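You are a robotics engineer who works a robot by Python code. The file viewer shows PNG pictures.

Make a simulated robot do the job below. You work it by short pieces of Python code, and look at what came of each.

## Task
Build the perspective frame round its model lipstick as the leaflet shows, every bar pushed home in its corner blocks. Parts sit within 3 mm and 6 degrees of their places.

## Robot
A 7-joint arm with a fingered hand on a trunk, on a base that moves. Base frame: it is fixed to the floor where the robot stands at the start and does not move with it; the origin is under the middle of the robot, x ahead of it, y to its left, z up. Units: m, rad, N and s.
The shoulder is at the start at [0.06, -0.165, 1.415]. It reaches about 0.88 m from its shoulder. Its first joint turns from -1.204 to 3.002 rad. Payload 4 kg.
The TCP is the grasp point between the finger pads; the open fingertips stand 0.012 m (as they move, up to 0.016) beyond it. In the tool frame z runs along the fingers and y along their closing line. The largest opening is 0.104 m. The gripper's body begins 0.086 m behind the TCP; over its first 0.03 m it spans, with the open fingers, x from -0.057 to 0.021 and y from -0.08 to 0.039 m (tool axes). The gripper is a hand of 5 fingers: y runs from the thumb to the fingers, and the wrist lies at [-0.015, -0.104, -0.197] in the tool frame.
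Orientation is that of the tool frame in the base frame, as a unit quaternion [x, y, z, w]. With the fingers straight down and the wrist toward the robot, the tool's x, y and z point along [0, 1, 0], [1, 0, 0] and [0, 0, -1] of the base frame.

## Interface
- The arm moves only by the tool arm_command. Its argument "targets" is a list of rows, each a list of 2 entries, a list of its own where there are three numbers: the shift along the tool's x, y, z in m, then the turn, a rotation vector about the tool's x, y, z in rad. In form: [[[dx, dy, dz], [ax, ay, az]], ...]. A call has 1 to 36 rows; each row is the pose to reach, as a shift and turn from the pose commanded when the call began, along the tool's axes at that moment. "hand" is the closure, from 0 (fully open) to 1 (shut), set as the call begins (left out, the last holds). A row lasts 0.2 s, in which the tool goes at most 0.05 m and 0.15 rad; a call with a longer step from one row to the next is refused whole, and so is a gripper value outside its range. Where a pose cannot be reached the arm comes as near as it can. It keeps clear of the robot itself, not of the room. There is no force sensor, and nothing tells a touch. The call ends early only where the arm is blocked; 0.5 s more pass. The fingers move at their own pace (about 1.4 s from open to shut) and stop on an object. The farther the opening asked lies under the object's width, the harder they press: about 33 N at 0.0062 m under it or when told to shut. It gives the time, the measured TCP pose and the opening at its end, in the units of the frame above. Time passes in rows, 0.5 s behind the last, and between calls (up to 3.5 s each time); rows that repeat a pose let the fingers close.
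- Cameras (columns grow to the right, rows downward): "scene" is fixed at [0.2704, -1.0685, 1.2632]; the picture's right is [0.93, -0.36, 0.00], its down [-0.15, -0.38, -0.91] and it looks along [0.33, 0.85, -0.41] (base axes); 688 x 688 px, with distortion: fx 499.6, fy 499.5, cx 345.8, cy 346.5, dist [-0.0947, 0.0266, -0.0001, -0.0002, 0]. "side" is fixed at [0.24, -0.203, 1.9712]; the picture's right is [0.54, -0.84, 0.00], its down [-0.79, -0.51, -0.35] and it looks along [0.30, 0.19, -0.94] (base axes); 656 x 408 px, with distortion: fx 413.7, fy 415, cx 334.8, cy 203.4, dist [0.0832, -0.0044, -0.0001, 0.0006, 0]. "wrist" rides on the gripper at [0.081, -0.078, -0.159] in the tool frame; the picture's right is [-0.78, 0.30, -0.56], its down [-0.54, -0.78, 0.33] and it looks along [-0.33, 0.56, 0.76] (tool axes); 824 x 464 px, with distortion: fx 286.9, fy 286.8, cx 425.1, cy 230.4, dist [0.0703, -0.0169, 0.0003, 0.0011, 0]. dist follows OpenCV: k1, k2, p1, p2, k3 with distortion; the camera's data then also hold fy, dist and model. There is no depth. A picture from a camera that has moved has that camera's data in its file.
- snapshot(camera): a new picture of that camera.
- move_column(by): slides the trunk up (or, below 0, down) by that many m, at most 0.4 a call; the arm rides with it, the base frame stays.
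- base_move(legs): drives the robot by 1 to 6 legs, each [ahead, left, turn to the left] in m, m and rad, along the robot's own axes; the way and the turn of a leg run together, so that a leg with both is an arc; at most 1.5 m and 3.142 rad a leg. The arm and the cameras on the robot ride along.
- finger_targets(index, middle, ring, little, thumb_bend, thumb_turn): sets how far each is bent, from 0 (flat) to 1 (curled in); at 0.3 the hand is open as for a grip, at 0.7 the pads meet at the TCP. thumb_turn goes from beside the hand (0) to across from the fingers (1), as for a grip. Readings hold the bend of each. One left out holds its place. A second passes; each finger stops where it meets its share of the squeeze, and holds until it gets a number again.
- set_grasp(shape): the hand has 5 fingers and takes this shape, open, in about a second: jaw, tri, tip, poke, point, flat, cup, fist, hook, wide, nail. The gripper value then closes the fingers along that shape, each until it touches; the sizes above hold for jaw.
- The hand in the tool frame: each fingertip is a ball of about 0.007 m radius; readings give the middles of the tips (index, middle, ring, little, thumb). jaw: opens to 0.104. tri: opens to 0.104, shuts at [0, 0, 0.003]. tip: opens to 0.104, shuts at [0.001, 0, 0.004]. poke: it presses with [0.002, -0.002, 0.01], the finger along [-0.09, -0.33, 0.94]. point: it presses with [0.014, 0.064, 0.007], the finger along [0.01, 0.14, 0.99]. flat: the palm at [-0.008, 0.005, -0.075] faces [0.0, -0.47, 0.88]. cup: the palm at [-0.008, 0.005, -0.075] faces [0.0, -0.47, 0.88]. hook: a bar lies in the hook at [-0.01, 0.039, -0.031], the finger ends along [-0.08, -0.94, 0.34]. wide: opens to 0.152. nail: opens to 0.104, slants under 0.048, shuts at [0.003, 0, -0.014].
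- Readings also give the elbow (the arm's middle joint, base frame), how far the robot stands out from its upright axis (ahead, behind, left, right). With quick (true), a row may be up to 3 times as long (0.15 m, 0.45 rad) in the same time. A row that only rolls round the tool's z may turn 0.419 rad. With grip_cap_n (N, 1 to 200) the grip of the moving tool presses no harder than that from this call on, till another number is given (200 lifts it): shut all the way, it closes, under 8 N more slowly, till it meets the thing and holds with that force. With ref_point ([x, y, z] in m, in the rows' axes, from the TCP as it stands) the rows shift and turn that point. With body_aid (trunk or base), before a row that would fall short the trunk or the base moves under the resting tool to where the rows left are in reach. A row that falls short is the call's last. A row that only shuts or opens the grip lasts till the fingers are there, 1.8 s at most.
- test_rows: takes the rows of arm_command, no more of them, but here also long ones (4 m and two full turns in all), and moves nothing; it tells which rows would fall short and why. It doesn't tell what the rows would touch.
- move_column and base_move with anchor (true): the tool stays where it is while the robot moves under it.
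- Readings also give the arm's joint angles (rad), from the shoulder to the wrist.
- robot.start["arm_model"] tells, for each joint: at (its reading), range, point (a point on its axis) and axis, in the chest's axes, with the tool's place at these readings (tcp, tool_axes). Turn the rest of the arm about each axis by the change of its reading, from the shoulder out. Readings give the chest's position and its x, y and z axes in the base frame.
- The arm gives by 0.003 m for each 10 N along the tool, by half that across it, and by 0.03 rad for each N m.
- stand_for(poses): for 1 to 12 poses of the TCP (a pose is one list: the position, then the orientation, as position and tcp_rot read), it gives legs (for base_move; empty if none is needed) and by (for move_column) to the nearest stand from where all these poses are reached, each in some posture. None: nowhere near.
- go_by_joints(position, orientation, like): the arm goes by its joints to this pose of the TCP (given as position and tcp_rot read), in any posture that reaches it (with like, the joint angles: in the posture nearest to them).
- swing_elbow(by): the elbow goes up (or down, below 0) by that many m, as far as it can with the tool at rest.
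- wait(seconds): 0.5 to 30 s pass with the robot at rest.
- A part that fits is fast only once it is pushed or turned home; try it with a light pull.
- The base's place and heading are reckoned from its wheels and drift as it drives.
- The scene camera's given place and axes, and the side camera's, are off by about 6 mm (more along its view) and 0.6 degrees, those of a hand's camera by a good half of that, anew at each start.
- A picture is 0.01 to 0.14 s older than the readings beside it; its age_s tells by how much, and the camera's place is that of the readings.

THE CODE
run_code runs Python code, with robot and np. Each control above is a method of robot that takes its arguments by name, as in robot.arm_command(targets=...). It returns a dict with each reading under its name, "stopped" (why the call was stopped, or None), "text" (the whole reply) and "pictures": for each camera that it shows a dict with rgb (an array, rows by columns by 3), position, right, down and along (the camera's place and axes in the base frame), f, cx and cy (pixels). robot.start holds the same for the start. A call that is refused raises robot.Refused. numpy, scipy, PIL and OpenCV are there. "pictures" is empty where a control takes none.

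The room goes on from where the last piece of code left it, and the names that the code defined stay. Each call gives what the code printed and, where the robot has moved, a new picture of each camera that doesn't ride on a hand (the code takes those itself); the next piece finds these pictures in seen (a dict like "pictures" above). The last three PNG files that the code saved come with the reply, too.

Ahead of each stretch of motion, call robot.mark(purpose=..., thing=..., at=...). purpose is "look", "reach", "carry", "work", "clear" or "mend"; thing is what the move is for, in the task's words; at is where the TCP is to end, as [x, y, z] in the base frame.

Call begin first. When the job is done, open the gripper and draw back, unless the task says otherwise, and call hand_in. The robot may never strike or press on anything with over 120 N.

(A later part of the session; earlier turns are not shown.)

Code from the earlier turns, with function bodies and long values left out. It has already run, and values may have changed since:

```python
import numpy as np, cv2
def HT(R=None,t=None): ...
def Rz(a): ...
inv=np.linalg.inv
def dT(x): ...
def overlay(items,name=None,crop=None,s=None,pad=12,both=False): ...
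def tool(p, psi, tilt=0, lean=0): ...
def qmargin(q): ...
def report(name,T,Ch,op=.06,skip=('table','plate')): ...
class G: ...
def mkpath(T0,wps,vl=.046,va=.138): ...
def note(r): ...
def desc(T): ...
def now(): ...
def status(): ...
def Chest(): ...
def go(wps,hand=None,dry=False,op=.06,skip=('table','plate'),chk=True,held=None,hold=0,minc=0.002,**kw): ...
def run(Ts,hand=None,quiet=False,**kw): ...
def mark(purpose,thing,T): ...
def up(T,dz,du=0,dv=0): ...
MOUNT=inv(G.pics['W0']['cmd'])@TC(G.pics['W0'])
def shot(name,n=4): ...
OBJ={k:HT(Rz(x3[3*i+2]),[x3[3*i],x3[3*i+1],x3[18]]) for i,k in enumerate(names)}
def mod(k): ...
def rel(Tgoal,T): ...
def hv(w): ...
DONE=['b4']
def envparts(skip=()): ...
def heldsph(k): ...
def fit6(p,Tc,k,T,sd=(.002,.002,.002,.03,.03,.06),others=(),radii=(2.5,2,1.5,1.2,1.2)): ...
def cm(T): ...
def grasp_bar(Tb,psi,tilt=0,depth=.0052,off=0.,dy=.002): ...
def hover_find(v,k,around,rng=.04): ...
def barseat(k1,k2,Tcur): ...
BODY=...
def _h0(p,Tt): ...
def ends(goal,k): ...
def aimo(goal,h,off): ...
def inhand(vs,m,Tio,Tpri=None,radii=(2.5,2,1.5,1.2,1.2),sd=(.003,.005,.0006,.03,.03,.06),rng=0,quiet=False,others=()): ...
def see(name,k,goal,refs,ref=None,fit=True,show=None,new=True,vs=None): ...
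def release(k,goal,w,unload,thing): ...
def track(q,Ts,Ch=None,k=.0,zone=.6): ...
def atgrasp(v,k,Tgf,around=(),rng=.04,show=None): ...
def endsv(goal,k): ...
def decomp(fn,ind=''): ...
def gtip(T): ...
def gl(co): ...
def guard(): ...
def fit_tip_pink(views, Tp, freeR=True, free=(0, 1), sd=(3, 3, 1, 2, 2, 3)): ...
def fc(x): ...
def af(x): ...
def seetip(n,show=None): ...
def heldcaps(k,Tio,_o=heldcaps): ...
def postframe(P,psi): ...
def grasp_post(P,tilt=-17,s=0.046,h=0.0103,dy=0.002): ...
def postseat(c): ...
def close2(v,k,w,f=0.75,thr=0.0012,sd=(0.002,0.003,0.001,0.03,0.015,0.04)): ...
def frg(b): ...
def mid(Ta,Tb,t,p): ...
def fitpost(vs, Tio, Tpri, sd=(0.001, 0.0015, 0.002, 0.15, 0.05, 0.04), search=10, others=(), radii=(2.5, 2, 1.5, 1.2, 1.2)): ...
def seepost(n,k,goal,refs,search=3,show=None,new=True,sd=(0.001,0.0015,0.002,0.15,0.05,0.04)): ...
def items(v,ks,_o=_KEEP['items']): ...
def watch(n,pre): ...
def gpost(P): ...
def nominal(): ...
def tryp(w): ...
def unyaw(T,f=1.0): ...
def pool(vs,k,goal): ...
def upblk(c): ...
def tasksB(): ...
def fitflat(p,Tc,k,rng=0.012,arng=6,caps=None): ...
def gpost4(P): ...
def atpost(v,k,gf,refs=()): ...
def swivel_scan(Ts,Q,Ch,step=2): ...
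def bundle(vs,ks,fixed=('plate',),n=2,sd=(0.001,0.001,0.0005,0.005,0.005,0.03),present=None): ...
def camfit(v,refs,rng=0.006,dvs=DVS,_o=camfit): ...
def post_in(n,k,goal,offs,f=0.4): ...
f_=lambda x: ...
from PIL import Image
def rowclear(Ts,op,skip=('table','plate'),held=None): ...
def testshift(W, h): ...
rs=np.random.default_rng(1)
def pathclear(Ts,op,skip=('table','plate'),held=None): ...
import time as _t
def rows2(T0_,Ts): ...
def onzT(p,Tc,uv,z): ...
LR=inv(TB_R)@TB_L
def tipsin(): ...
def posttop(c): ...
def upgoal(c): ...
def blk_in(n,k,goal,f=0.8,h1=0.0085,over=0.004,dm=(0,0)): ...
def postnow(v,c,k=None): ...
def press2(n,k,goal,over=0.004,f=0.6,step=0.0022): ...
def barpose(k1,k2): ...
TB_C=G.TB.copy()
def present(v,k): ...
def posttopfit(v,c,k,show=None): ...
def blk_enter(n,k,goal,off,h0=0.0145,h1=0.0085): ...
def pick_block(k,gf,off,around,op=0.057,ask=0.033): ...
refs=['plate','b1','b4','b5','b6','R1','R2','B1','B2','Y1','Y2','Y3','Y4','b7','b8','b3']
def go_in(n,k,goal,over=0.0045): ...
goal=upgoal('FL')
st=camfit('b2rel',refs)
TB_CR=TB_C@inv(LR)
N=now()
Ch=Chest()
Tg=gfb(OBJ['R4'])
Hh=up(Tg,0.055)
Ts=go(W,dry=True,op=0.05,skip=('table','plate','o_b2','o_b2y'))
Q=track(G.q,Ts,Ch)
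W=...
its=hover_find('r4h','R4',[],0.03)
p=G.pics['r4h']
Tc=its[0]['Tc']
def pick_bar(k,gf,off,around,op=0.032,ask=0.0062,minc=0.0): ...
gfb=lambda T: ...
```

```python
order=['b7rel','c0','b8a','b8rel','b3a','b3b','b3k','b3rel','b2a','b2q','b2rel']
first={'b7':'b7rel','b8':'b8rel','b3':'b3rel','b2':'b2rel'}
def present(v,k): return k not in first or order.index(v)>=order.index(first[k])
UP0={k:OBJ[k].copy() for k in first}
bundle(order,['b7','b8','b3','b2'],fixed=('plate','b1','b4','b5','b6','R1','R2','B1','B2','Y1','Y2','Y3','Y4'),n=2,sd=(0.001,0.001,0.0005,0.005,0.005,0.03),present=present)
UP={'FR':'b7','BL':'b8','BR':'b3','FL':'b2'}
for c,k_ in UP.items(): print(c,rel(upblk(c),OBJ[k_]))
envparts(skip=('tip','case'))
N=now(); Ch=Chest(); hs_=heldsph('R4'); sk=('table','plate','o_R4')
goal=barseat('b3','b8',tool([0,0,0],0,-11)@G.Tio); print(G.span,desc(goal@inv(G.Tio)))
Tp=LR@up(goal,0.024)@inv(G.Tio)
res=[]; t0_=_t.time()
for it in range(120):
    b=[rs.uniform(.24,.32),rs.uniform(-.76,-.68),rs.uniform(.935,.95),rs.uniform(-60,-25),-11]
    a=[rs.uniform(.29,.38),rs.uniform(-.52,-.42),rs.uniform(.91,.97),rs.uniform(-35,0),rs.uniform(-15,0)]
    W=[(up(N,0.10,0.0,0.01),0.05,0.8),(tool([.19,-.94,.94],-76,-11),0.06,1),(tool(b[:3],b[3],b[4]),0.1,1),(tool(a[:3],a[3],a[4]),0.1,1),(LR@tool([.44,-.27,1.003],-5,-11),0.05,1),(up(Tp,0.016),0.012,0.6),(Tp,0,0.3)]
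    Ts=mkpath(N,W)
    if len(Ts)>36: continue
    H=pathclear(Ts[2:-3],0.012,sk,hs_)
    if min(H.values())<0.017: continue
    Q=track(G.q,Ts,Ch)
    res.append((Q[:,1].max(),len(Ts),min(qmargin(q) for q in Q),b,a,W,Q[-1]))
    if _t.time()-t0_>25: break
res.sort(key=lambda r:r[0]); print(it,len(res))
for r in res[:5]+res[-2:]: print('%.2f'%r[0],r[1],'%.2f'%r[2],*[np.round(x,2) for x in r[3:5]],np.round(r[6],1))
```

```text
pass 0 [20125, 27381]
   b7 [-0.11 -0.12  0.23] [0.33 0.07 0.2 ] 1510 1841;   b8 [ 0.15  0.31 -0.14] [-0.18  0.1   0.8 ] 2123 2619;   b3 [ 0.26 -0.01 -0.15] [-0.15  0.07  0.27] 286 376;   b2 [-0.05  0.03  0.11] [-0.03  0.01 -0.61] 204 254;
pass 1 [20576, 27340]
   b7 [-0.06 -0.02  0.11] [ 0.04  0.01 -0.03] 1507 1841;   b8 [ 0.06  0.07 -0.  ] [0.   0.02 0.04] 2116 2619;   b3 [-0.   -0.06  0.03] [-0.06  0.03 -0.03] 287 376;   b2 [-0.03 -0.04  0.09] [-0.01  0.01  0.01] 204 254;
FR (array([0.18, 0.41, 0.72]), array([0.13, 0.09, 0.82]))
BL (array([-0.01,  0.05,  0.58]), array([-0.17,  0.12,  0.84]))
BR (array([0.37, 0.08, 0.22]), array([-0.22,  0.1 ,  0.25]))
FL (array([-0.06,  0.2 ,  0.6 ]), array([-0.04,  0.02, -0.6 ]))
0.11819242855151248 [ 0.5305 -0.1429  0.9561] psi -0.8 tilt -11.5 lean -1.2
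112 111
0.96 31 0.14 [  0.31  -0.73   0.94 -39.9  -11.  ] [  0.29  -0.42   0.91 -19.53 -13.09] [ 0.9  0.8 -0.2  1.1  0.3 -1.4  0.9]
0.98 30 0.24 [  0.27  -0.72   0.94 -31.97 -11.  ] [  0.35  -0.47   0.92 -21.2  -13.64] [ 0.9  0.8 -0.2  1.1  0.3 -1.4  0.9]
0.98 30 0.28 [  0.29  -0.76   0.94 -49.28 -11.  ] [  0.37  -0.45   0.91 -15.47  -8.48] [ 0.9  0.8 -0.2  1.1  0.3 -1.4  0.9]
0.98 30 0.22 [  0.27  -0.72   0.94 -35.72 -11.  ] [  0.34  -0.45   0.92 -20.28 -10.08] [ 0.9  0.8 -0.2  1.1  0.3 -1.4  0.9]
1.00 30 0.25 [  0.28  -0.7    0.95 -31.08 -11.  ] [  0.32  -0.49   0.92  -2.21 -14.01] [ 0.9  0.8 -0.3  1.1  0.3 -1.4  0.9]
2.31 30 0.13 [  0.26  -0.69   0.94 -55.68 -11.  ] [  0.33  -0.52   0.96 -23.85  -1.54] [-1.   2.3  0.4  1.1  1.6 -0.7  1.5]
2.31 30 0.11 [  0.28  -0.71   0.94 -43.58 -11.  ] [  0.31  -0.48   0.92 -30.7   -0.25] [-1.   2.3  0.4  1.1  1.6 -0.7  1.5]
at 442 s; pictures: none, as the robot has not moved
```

```python
W=[(up(N,0.10,0.0,0.01),0.05,0.8),(tool([.19,-.94,.94],-76,-11),0.06,1),(tool([.275,-.72,.945],-35,-11),0.1,1),(tool([.345,-.46,.92],-15,-13),0.1,1),(LR@tool([.44,-.27,1.003],-5,-11),0.05,1),(up(Tp,0.016),0.012,0.6),(Tp,0,0.3)]
Ts=go(W,dry=True,op=0.012,held=hs_,skip=sk); rowclear(Ts,0.012,sk,hs_)
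Q=track(G.q,Ts,Ch); swivel_scan(Ts[::2],Q[::2],Ch)
assert Q[:,1].max()<1.2
mark('carry','red bar',LR@goal@inv(G.Tio))
go(W,op=0.012,held=hs_,skip=sk)
G.TB=TB_C
refs=['plate','b1','b4','b5','b6','R1','R2','B1','B2','Y1','Y2','Y3','Y4','b7','b8','b3','b2']
G.Tpri=G.Tio.copy(); G.ref=(0,0,-0.0156); G.sd=(0.002,0.003,0.002,0.05,0.04,0.08)
G.crop=(180,110,600,464); G.cs=2.2
st=see('r4a','R4',goal,refs,show='a.png'); print(G.info['inl'],G.info['N'],tipsin())
Image.fromarray(G.pics['r4a']['rgb']).save('b.png')
decomp(ends); decomp(endsv)
```

```text
rows 30 hand [('o_b8y', 0.007), ('o_b3', 0.007), ('o_b3y', 0.011)] arm [('green', 0.089)] marg 0.25 D 0.32..0.576 q2max 0.97 q6max -1.12 qend [ 0.9  0.8 -0.2  1.1  0.3 -1.4  0.9]
  test: every row is in reach
fingertips at the last pose, as now bent (base frame): [[0.777, 0.48, 0.98], [0.781, 0.459, 0.976], [0.768, 0.432, 1.038], [0.767, 0.42, 1.04], [0.754, 0.466, 0.979]]
    29 [ 0.5197 -0.1431  0.9902] psi -0.2 tilt -11.5 lean -1.2 [('o_b8y', 0.018)]
    30 [ 0.5199 -0.1429  0.9801] psi -0.2 tilt -11.5 lean -1.2 [('o_b8y', 0.007)]
   [ 0.15 -1.07  0.79] pred [-0.1  -0.71  0.95] worst 0.105 green [ 0.05 -0.65  0.94]
   [ 0.17 -1.    0.91] pred [-0.12 -0.72  0.96] worst 0.103 wood [ 0.01 -0.65  0.92]
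   [ 0.23 -0.83  0.94] pred [-0.12 -0.71  0.94] worst 0.061 wood [-0.02 -0.62  0.89]
   [ 0.29 -0.66  0.94] pred [-0.07 -0.69  0.93] worst 0.04 wood [-0.01 -0.57  0.88]
   [ 0.34 -0.49  0.93] pred [ 0.01 -0.66  0.93] worst 0.034 wood [ 0.02 -0.51  0.87]
   [ 0.4  -0.33  0.98] pred [ 0.15 -0.6   0.99] worst 0.082 wood [ 0.12 -0.47  0.92]
   [ 0.47 -0.22  1.  ] pred [ 0.21 -0.5   1.03] worst 0.099 holder [ 0.14 -0.36  0.97]
   [ 0.52 -0.14  0.99] pred [ 0.21 -0.42  1.05] worst 0.131 o_b7 [ 0.18 -0.35  1.02]
  rows 30 hand [('o_b8y', 0.007), ('o_b3', 0.007), ('o_b3y', 0.011)] arm [('green', 0.089)] marg 0.25 D 0.32..0.576 q2max 0.97 q6max -1.12 qend [ 0.9  0.8 -0.2  1.1  0.3 -1.4  0.9]
t448.3 [ 0.523  -0.1422  0.9825] psi -0.2 tilt -11.7 lean -1.4 | err mm [3.1 0.7 2.4] deg [ 0.18 -0.12 -0.02] | w 0.0112 q [ 0.89  0.74 -0.18  1.16  0.3  -1.44  0.86] elb [ 0.21 -0.41  1.04] zc 1.191 
  r4a part-goal [ 2.87  0.46 23.65] [-1.02  0.9  -0.53] | tool-cmd [2.31 0.12 0.78] | inhand [0.3 0.7 1.3] [ 0.9 -1.1  0.9] 142/189
    ends near [ 3.4  0.4 22.6] far [ 2.3  0.5 24.7]
1919 2905 [[9.9, -11.5, -2.2], [-12.6, -10.7, -6.9], [-1.0, 12.9, -4.1]]
def ends (goal, k) : e=((mod(k).par()['e']/1000)-0.003); T=(G.Tt@G.Tio); s=np.sign(G.Tio[(0, 0)]); print('    ends near',np.round(((ap(T,[(s*e),0,-0.0155])-ap(goal,[(s*e),0,-0.0155]))*1000),1),'far',np.round(((ap(T,[(-s*e),0,-0.0155])-ap(goal,[(-s*e),0,-0.0155]))*1000),1)); return None
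def endsv (goal, k) : e=((mod(k).par()['e']/1000)-0.003); T=(G.Tt@G.Tio); s=np.sign(G.Tio[(0, 0)]); L260:; for in (s,-s) (end L346); x=it; append ((ap(T,[(x*e),0,-0.0155])-ap(goal,[(x*e),0,-0.0155]))*1000); ->L260; L346:; (s,-s); x=x; return np.array([]); !SWAP; !SWAP; x=?
at 448 s; pictures: scene, side, a.png, b.png
```

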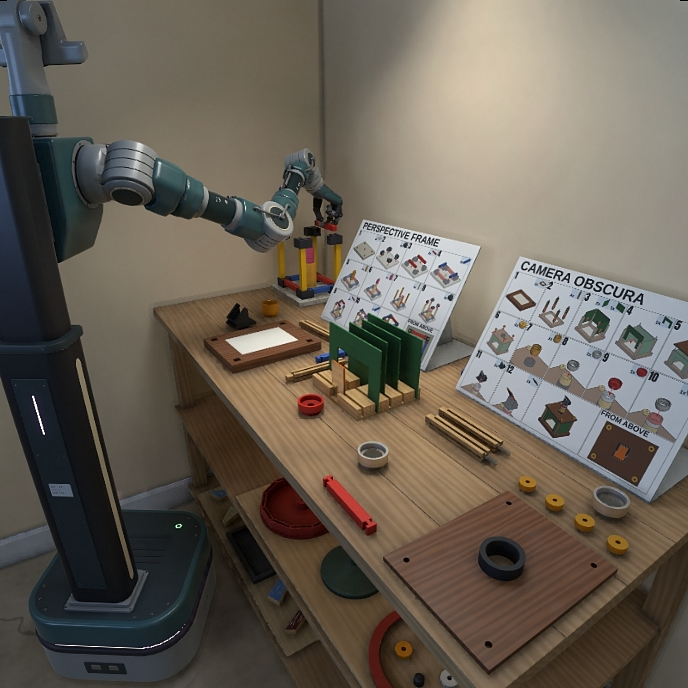

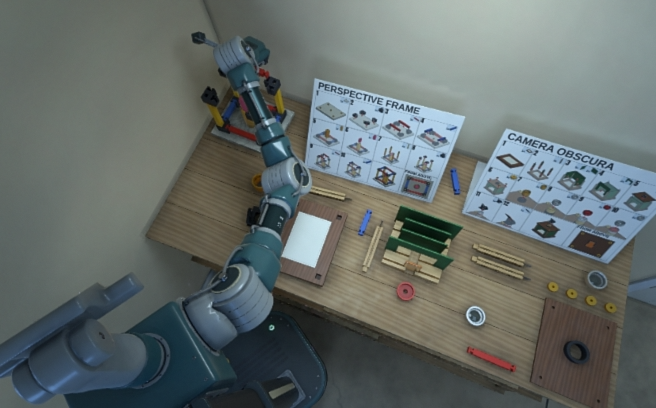

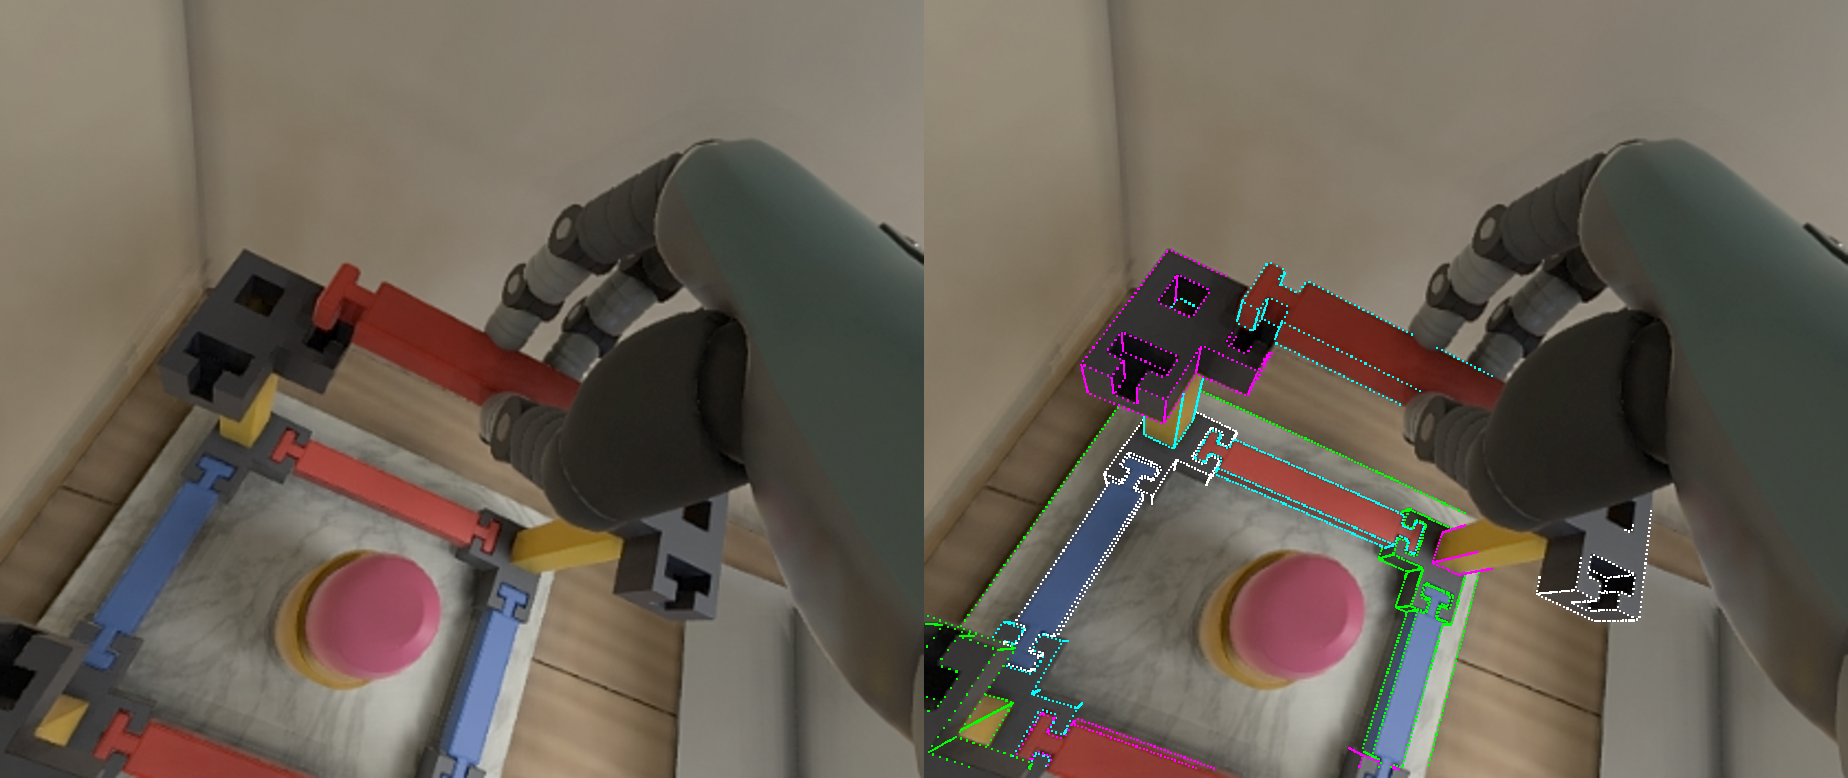

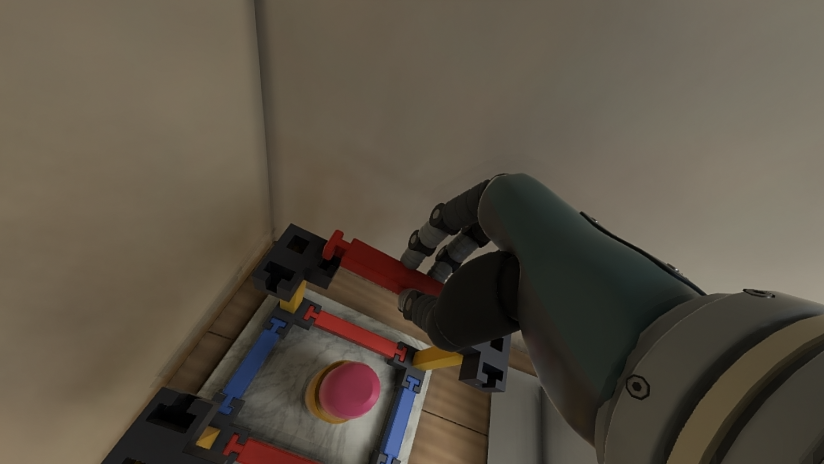

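```python
def cmpheld(vs,k,Ts_,crop=(315,218,455,318),s=6):
    ims=[]
    for v,T_ in zip(vs,Ts_):
        p=G.pics[v]
        overlay([dict(p=p,Tc=MOUNT@dT(G.xh),m=mod(k),T=T_,caps=_h0(p,np.eye(4)),mask=BODY,others=())],'t.png',crop=crop,s=s,both=False)
        ims.append(np.array(Image.open('t.png').convert('RGB')))
    import os; os.remove('t.png')
    Image.fromarray(np.hstack(ims)).save('a.png')
cmpheld(['R4f','r4a'],'R4',[G.Tpri,G.Tpri])
```

```text
at 448 s; pictures: a.png
```

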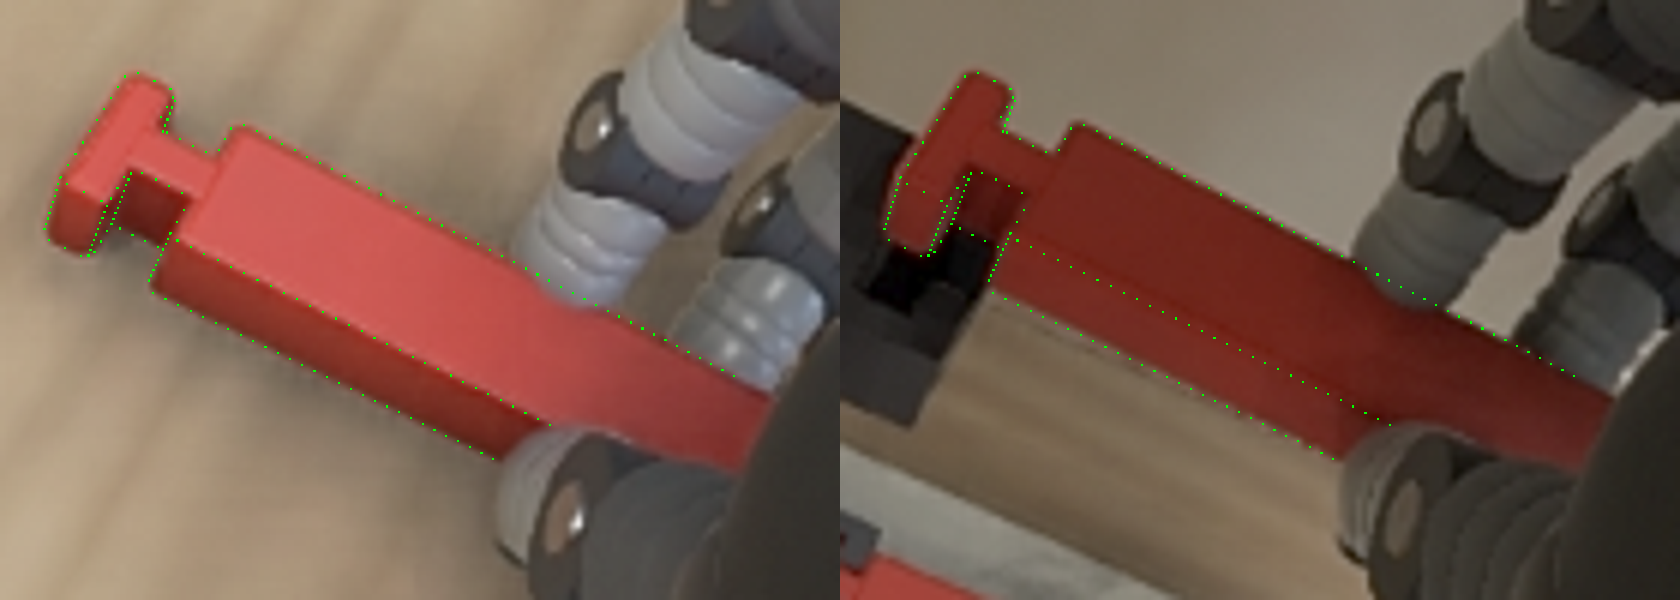

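```python
G.sd=(0.001,0.001,0.00015,0.004,0.002,0.03); G.Tio=G.Tpri.copy()
st=see('r4a','R4',goal,refs,new=False)
mark('work','red bar',goal@inv(G.Tio))
A=aimo(goal,0.0178,[1.2,-0.3,-0.8])
run([up(A,0.004),up(A,0.0015),A,A],quiet=True)
st=see('r4b','R4',goal,refs,show='a.png'); status()
```

```text
r4a part-goal [ 2.39  0.48 24.82] [ 0.02 -0.12 -0.09] | tool-cmd [2.31 0.12 0.78] | inhand [0.3 0.  0. ] [-0.  -0.   0.3] 129/193
    ends near [ 2.5  0.5 24.8] far [ 2.3  0.5 24.8]
  r4b part-goal [-1.21 -0.83 18.84] [ 0.05 -0.17 -0.11] | tool-cmd [-0.06 -1.17  0.23] | inhand [0.4 0.1 0. ] [-0.1 -0.   0.2] 121/193
    ends near [-1.1 -0.8 18.9] far [-1.3 -0.8 18.8]
t450.3 [ 0.5312 -0.1434  0.9773] psi -0.8 tilt -11.7 lean -1.4 | err mm [ 1.9 -0.5  2.6] deg [ 0.2  -0.25 -0.11] | w 0.0112 q [ 0.86  0.74 -0.18  1.18  0.3  -1.44  0.87] elb [ 0.21 -0.41  1.04] zc 1.191
at 450 s; pictures: scene, side, a.png
```

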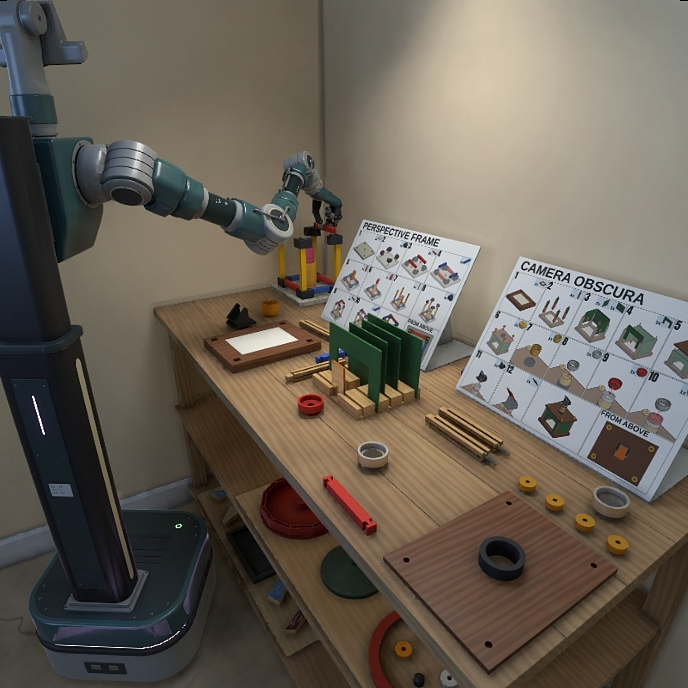

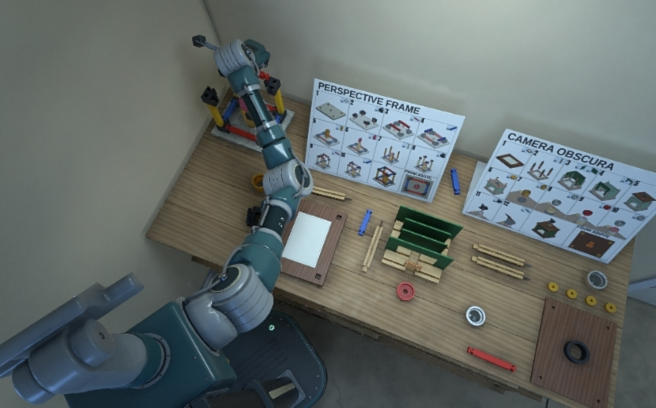

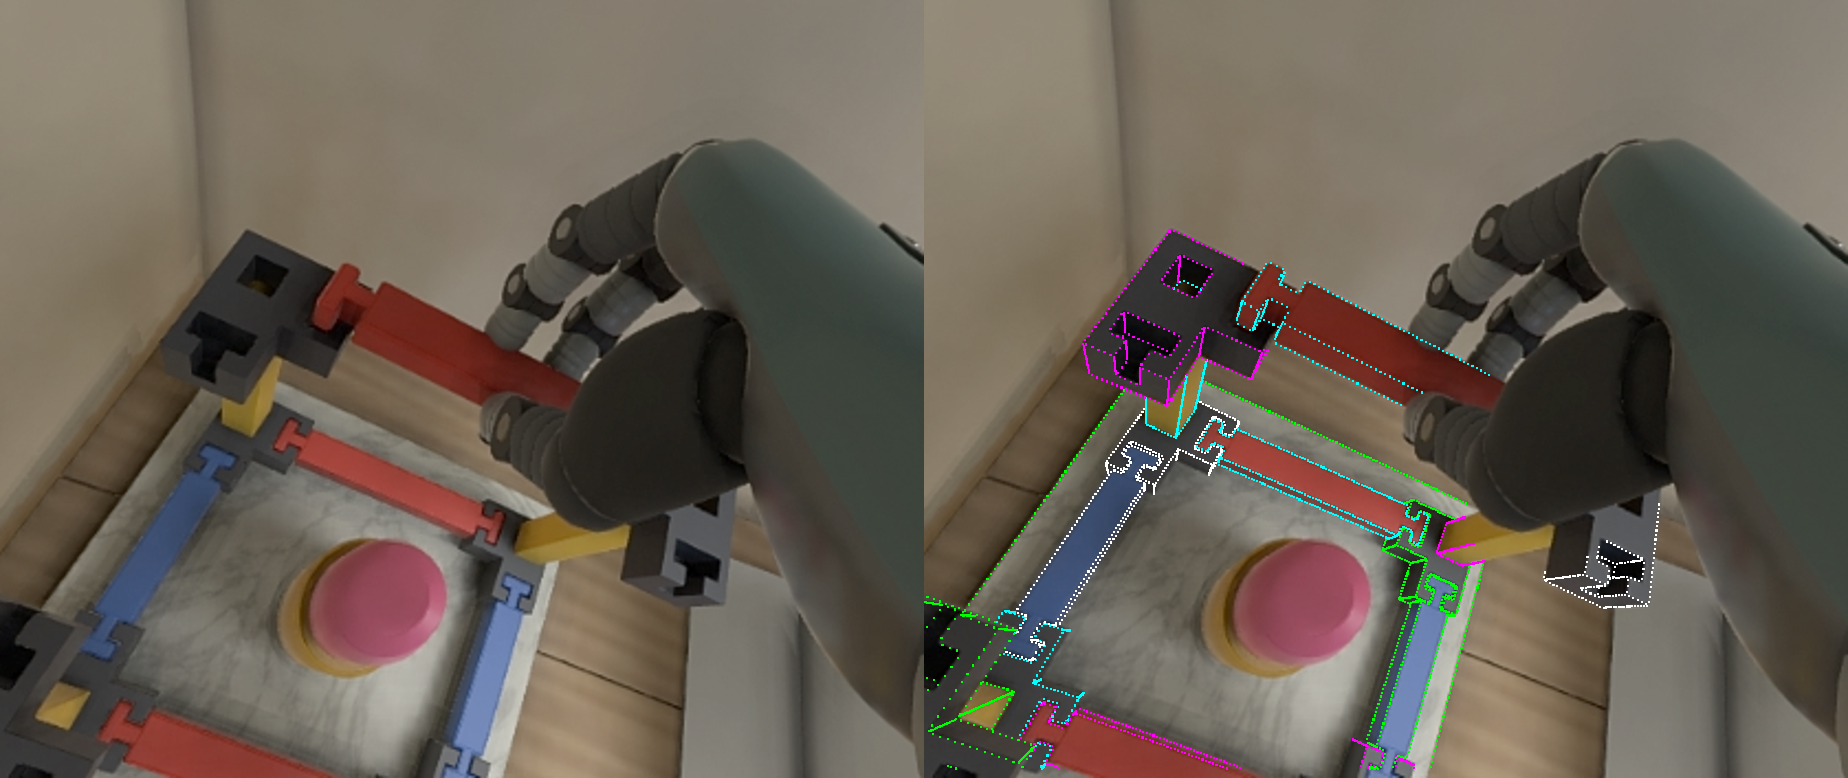

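```python
def centre(n,k,goal,h=16.9,tol=0.6,tries=3,gain=0.85):
    for i in range(tries):
        e=G.off[0]; E=endsv(goal,k)
        if abs(E[:,:2]).max()<tol+0.1 and abs(e[:2]).max()<tol and e[2]<h+0.9: return True
        A=up(now(),(h-e[2])/1000*(0.85 if e[2]>h else 1),-gain*e[0]/1000,-gain*e[1]/1000)
        if abs(G.off[1][2])>0.25:
            c=HT(None,A[:3,3]); A=c@HT(Rz(-0.85*G.off[1][2]))@inv(c)@A
        run([A,A],quiet=True); see(n+str(i),k,goal,refs)
    e=G.off[0]; return abs(e[:2]).max()<tol+0.1
def bar_down(n,k,goal,h1=12.3):
    tz=G.tc[2]; A=now(); dd=(G.off[0][2]-h1)/1000
    run([up(A,-dd*x) for x in (0.2,0.45,0.75,1)],quiet=True)
    sd=G.sd; G.sd=(0.002,0.002,0.001,0.03,0.02,0.05)
    see(n,k,goal,refs,show='a.png'); status(); G.sd=sd
    E=endsv(goal,k)
    return E[:,2].max()<14.3 and G.tc[2]-tz<2.0
ok=centre('r4c','R4',goal); print(ok)
if ok: ok=bar_down('r4d','R4',goal); print(ok)
```

```text
r4c0 part-goal [-0.36  0.07 16.1 ] [-0.01 -0.1  -0.14] | tool-cmd [-0.22 -0.99 -0.86] | inhand [0.4 0.1 0. ] [-0.1 -0.   0.3] 126/193
    ends near [-0.2  0.1 16.1] far [-0.5  0.1 16.1]
True
  r4d part-goal [ 0.22  0.33 12.93] [-0.86 -0.48 -0.55] | tool-cmd [ 0.23 -0.61 -0.03] | inhand [0.4 0.1 0.2] [-0.5 -0.9  0.6] 125/186
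    ends near [ 0.8  0.3 12.1] far [-0.3  0.4 13.8]
t451.7 [ 0.532  -0.1417  0.9718] psi -0.8 tilt -11.6 lean -1.3 | err mm [1.7 0.5 2.5] deg [ 0.13 -0.16 -0.1 ] | w 0.0112 q [ 0.86  0.74 -0.18  1.17  0.3  -1.42  0.87] elb [ 0.21 -0.41  1.04] zc 1.191 
True
at 452 s; pictures: scene, side, a.png
```

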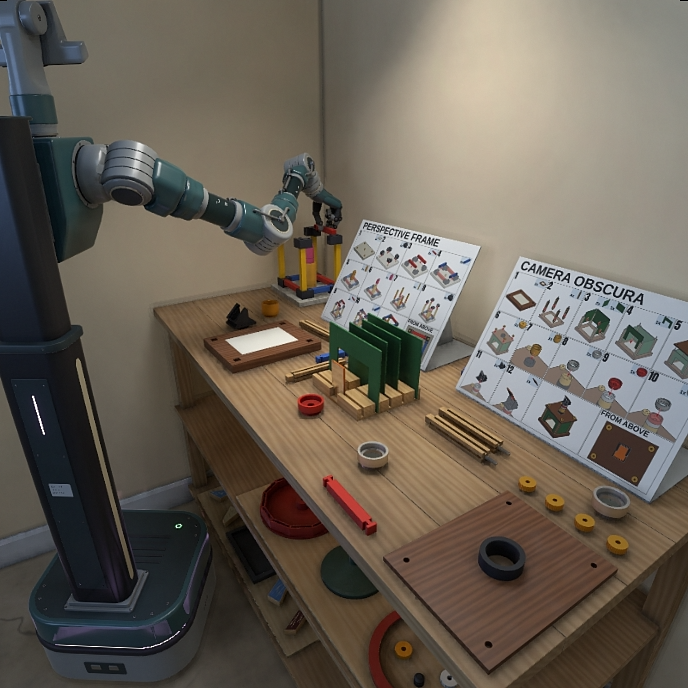

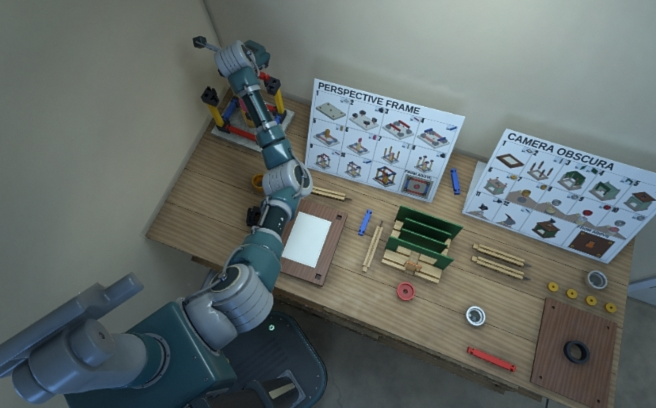

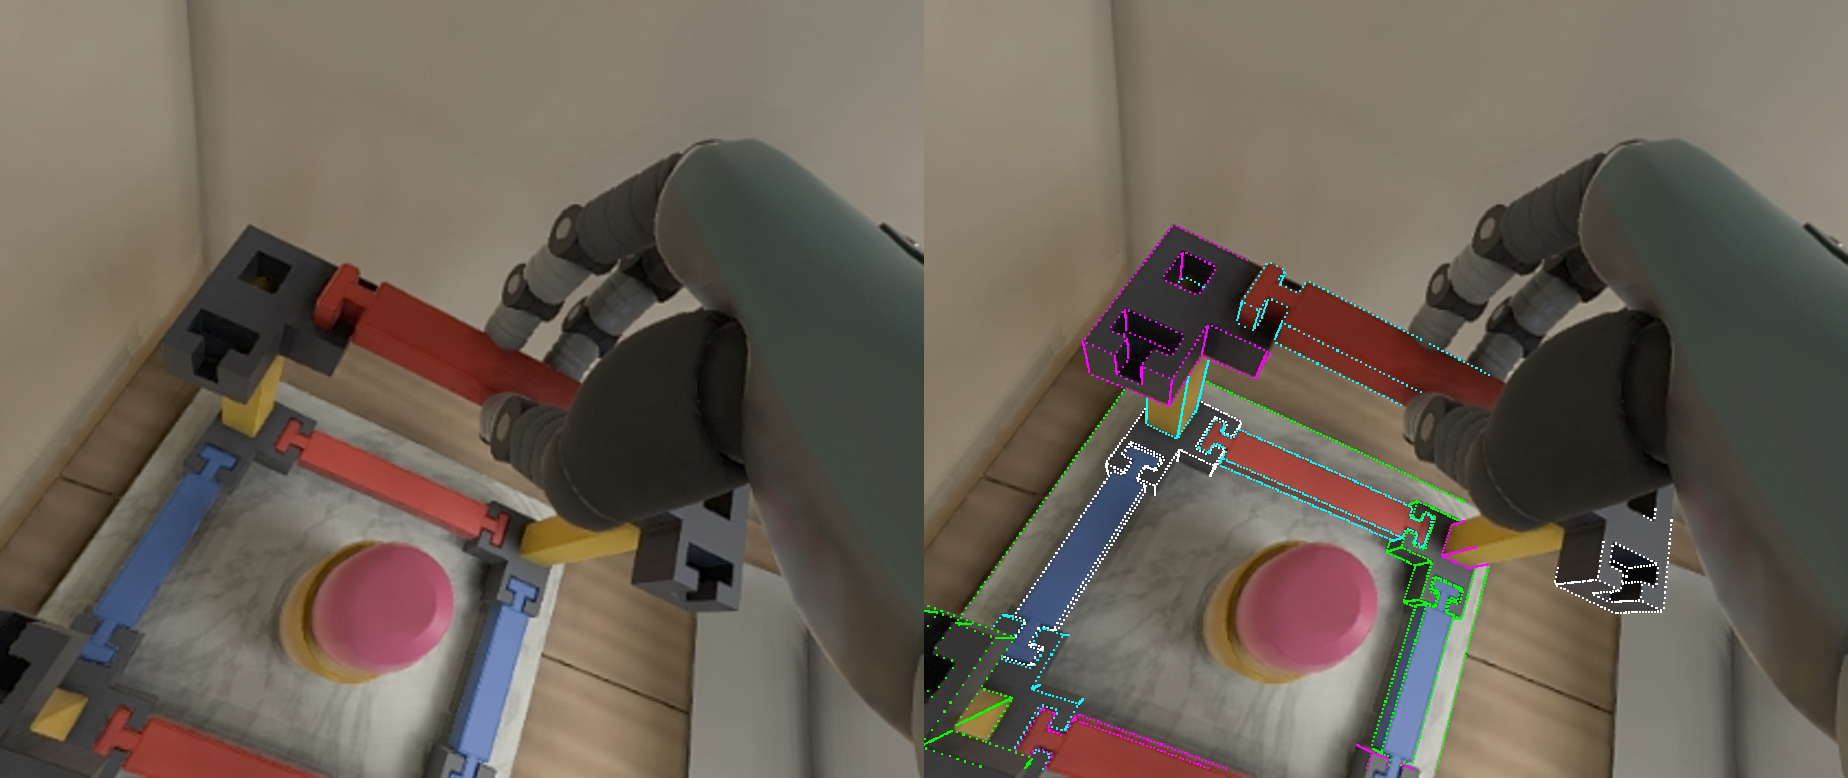

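```python
def bar_press(n,k,goal,over=0.0045,f=0.4):
    A=now(); e=G.off[0]/1000; d=e[2]+over; m=int(np.ceil(d/0.0026))
    run([up(A,-d*x,-f*e[0]*min(1,2.5*x),-f*e[1]*min(1,2.5*x)) for x in np.linspace(0,1,m+1)[1:]],quiet=True)
    sd=G.sd; G.sd=(0.002,0.002,0.0015,0.04,0.004,0.05)
    see(n,k,goal,refs,show='a.png'); status(); G.sd=sd
bar_press('r4p','R4',goal)
```

```text
r4p part-goal [ 0.5   0.07 -1.24] [ 0.27  0.24 -0.33] | tool-cmd [ 0.06 -0.58  3.97] | inhand [-0.1  0.8  0.9] [0.6 0.  0.5] 99/140
    ends near [ 0.8  0.1 -1. ] far [ 0.2  0.1 -1.5]
t453.6 [ 0.5321 -0.1431  0.9586] psi -0.8 tilt -11.9 lean -1.6 | err mm [ 1.9 -0.8  6.8] deg [ 0.41 -0.52 -0.13] | w 0.0111 q [ 0.83  0.73 -0.17  1.16  0.29 -1.39  0.88] elb [ 0.21 -0.41  1.03] zc 1.188
at 454 s; pictures: scene, side, a.png
```

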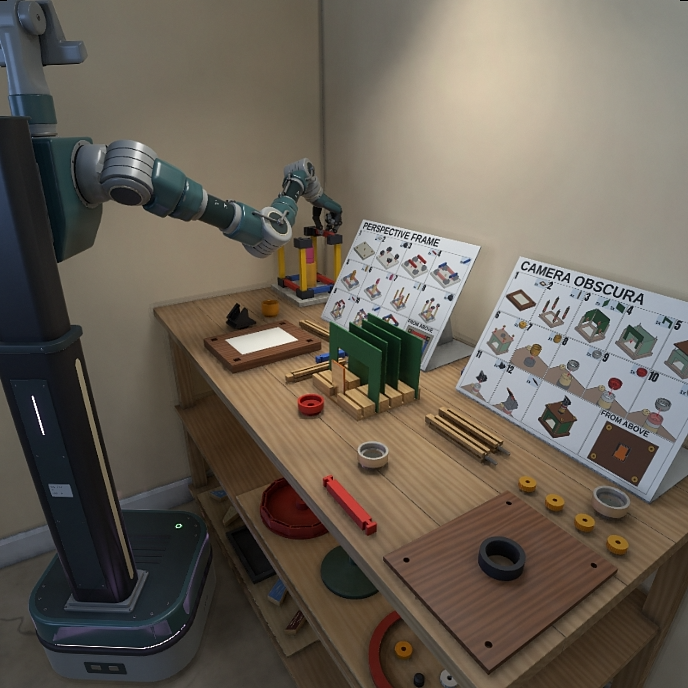

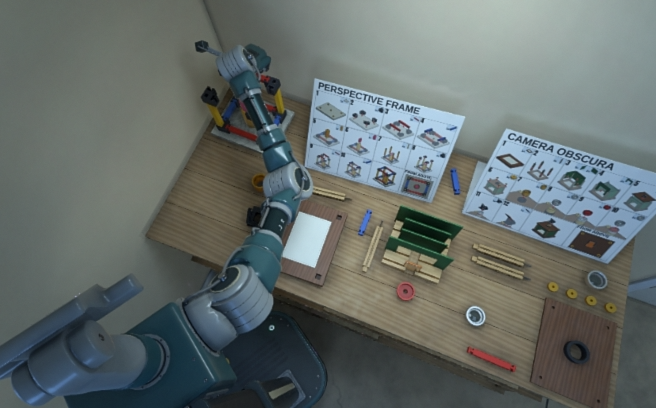

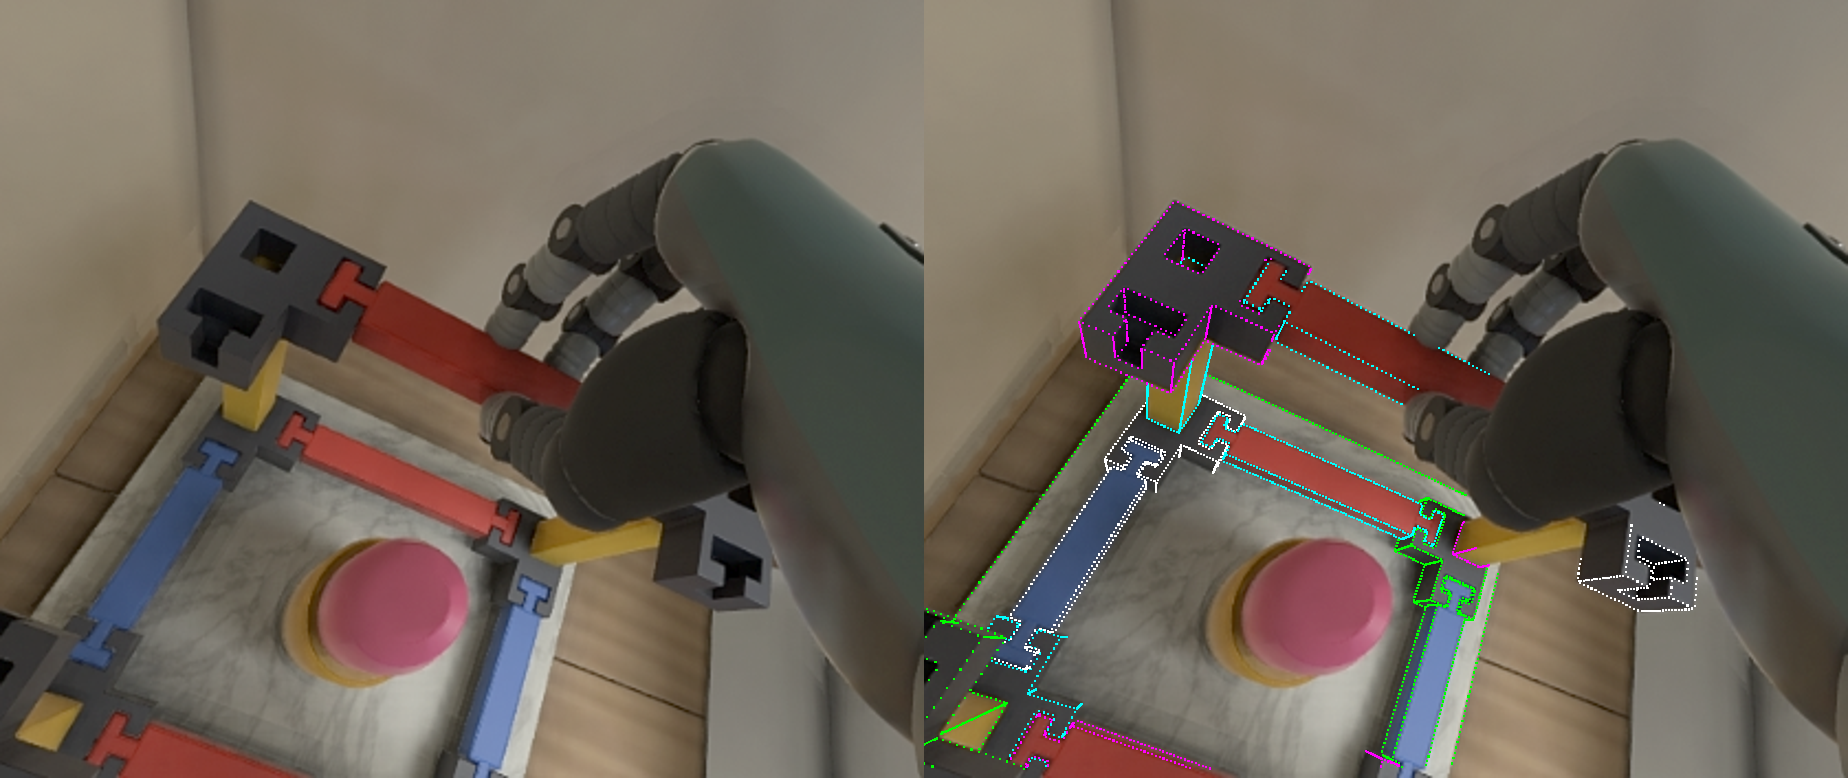

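```python
release('R4',up(goal,-0.0003),0.034,0.0037,'red bar'); status()
p=shot('r4rel')
st=camfit('r4rel',refs); Tc=st[0]['Tc']
T,its=fit6(p,Tc,'R4',OBJ['R4'],others=[(mod(j),OBJ[j]) for j in DONE if j!='R4']); overlay(its,'a.png',s=3,pad=50,both=True)
envparts(skip=('tip','case'))
G.TB=TB_CR; N=now(); Ch=Chest()
for tl in (0,5,8):
    gfb=lambda T: grasp_bar(T,0,tl,depth=0.0056)
    Tg=gfb(OBJ['R3']); report('R3 %d'%tl,Tg,Ch,0.034,skip=('table','plate','o_R3'))
    report('  Rf',LR@gfb(barseat('b7','b2',OBJ['R3'])),Ch,0.034)
gfb=lambda T: grasp_bar(T,0,6,depth=0.0056)
Tg=gfb(OBJ['R3']); print(desc(Tg)); Hh=up(Tg,0.055)
W=[(up(N,0.04,0,0),0.016,0.6),(tool([.43,-.28,1.002],-4,-10),0.08,1),(tool([.335,-.48,.925],-12,-10),0.1,1),(tool([.25,-.76,.95],-20,0),0.1,1),(tool([.10,-.97,.90],-8,6),0.06,1),(up(Tg,0.08,0.006,0.008),0.03,1),(Hh,0,0.5)]
Ts=go(W,dry=True,op=0.034,skip=('table','plate','o_R4'))
rowclear(Ts,0.034)
Q=track(G.q,Ts,Ch); swivel_scan(Ts[::2],Q[::2],Ch)
```

```text
t454.6 [ 0.5318 -0.1433  0.9583] psi -0.7 tilt -11.5 lean -1.3 | err mm [ 1.6 -1.   2.8] deg [ 0.05 -0.24 -0.02] | w 0.0306 q [ 0.83  0.74 -0.17  1.17  0.29 -1.4   0.88] elb [ 0.21 -0.41  1.03] zc 1.189 
  fit6 R4 [ 0.67 -0.22 -0.91] [0.89 0.49 0.04] sd [0.13 0.42 0.81] 158 134
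R3 0 D0.635 [('lens', 0.036), ('wpost2', 0.186)]  | q6+1 sw -40..120 best -20 [-0.9  0.3  2.3  0.7 -2.   1.4  1.7] c0.18 | q6-1 sw -40..120 best -20 [-0.9  0.3  2.3  0.7  1.1 -1.4 -1.4] c0.18
  Rf D0.500 [('o_b7y', 0.018), ('o_b7', 0.028)]  | q6+1 sw -120..20 best -90 [ 1.6  1.1 -1.7  1.5 -2.2  1.4 -1.6] c0.13 | q6-1 sw -120..50 best -90 [ 1.6  1.1 -1.7  1.5  0.9 -1.4  1.6] c0.13
R3 5 D0.619 [('lens', 0.034), ('wpost2', 0.185)]  | q6+1 sw -40..120 best -20 [-0.9  0.2  2.2  0.8 -2.   1.4  1.8] c0.18 | q6-1 sw -40..120 best -20 [-0.9  0.2  2.2  0.8  1.1 -1.4 -1.4] c0.18
  Rf D0.512 [('o_b7y', 0.023), ('wallL', 0.027)]  | q6+1 sw -110..20 best -100 [ 1.8  1.  -2.   1.5 -2.1  1.4 -1.5] c0.11 | q6-1 sw -110..50 best 20 [ 0.8  0.1  0.4  1.5 -0.7 -1.7  0.3] c0.09
R3 8 D0.609 [('lens', 0.033), ('wpost2', 0.185)]  | q6+1 sw -50..120 best -20 [-0.8  0.2  2.2  0.9 -2.   1.3  1.8] c0.18 | q6-1 sw -50..120 best -20 [-0.8  0.2  2.2  0.9  1.1 -1.3 -1.4] c0.18
  Rf D0.519 [('wallL', 0.017), ('o_b7y', 0.025)]  | q6+1 sw -110..20 best -100 [ 1.8  1.  -2.   1.5 -2.1  1.5 -1.6] c0.10 | q6-1 sw -110..50 best 20 [ 0.8  0.   0.4  1.5 -0.7 -1.7  0.3] c0.07
[ 0.0371 -1.0524  0.7735] psi -0.8 tilt 6.0 lean 0.0
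  rows 27 hand [('o_b3', 0.023), ('green', 0.028), ('o_b3y', 0.028)] arm [('green', 0.09)] marg 0.22 D 0.31..0.598 q2max 0.98 q6max -1.37 qend [-0.9  0.2  2.2  1.   1.2 -1.4 -1.2]
  test: every row is in reach
fingertips at the last pose, as now bent (base frame): [[0.513, -0.51, 0.823], [0.517, -0.531, 0.825], [0.49, -0.542, 0.89], [0.491, -0.554, 0.896], [0.471, -0.529, 0.825]]
    1 [ 0.5196 -0.1424  0.9702] psi -0.1 tilt -11.5 lean -1.1 [('o_R4', 0.002)]
   [ 0.52 -0.14  0.97] pred [ 0.21 -0.41  1.04] worst 0.118 o_b7 [ 0.17 -0.35  1.01]
   [ 0.44 -0.26  1.  ] pred [ 0.2  -0.54  1.02] worst 0.09 holder [ 0.15 -0.42  0.95]
   [ 0.36 -0.42  0.95] pred [ 0.08 -0.65  0.95] worst 0.052 wood [ 0.07 -0.53  0.89]
   [ 0.3  -0.59  0.93] pred [-0.04 -0.7   0.94] worst 0.043 wood [-0.01 -0.6   0.88]
   [ 0.24 -0.76  0.94] pred [-0.12 -0.72  0.96] worst 0.054 wood [-0.01 -0.61  0.89]
   [ 0.14 -0.91  0.91] pred [-0.19 -0.71  0.97] worst 0.098 table [-0.05 -0.66  0.91]
   [ 0.05 -1.04  0.86] pred [-0.18 -0.74  1.  ] worst 0.157 table [-0.02 -0.72  0.97]
at 455 s; pictures: scene, side, a.png
```

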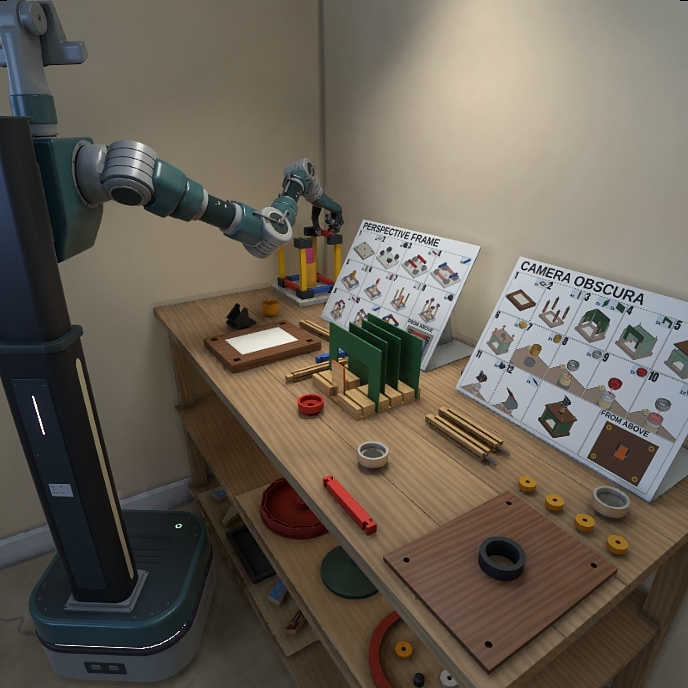

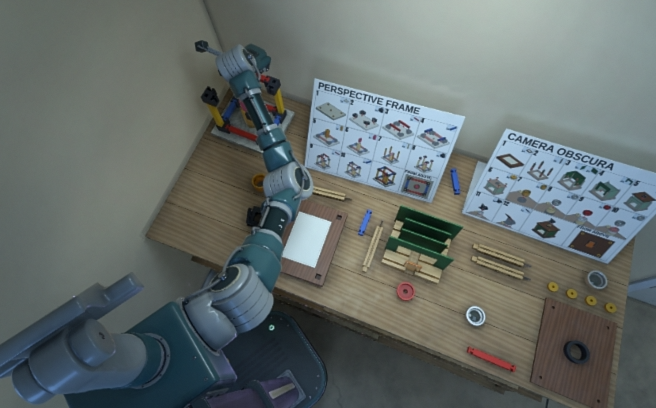

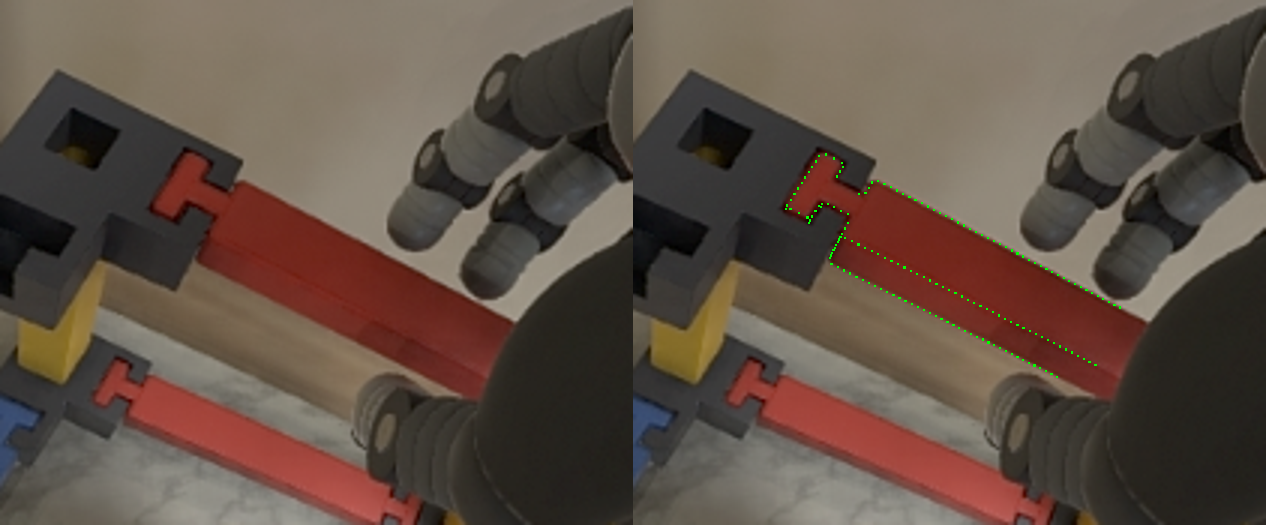

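```python
mark('reach','red bar',Tg)
go(W,op=0.034,skip=('table','plate','o_R4'))
its=hover_find('r3h','R3',[],0.03)
overlay(its,'a.png',s=3,pad=50,both=True)
Image.fromarray(G.pics['r3h']['rgb']).save('b.png')
decomp(fitflat)
```

```text
rows 27 hand [('o_b3', 0.023), ('green', 0.028), ('o_b3y', 0.028)] arm [('green', 0.09)] marg 0.22 D 0.31..0.598 q2max 0.98 q6max -1.37 qend [-0.9  0.2  2.2  1.   1.2 -1.4 -1.2]
t461.0 [ 0.0399 -1.0549  0.8258] psi -1.1 tilt 5.8 lean 0.0 | err mm [ 2.8 -2.5 -2.7] deg [ 0.22  0.01 -0.28] | w 0.0328 q [-0.93  0.18  2.15  1.    1.23 -1.37 -1.23] elb [-0.17 -0.74  1.  ] zc 1.190 
   coarse [0.0003 0.0003 0.4   ] score 0.66
   R3 moved [0.02 0.   0.  ] [0.   0.   0.05] inl 240 263 tool-cmd [-0.8  1.8 -4.6]
def fitflat (p, Tc, k, rng=0.012, arng=6, caps=None) : it=[dict(p=p,Tc=Tc,m=mod(k),T=OBJ[k],caps=hcaps(p,(Tc@inv(Mx))),mask=BODY)]; T=(coarse(it,OBJ[k][(:3,3)],rng,arng,0.001,1.0)@OBJ[k]); c_=HT(None,T[(:3,3)]); f=<<lambda>>; _=gn(np.zeros(4),f,prior=<<lambda>>,radii=(2, 1.5, 1.2, 1.2)); x=_0; info=_1; Tn=f(x)[0]['T']; append info['inl']; append info['N']; CALL_INTRINSIC_1; print(*['  ',k]+rel(OBJ[k],Tn),**); return (Tn,f(x))
   def <lambda> ('x',) : return [dict(it[0],T=((((HT(None,[x[0],x[1],x[3]])@c_)@HT(Rz(x[2])))@inv(c_))@T))]
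   def <lambda> ('x',) : return (x/(0.003, 0.003, 3, 0.0015))
at 461 s; pictures: scene, side, a.png, b.png
```

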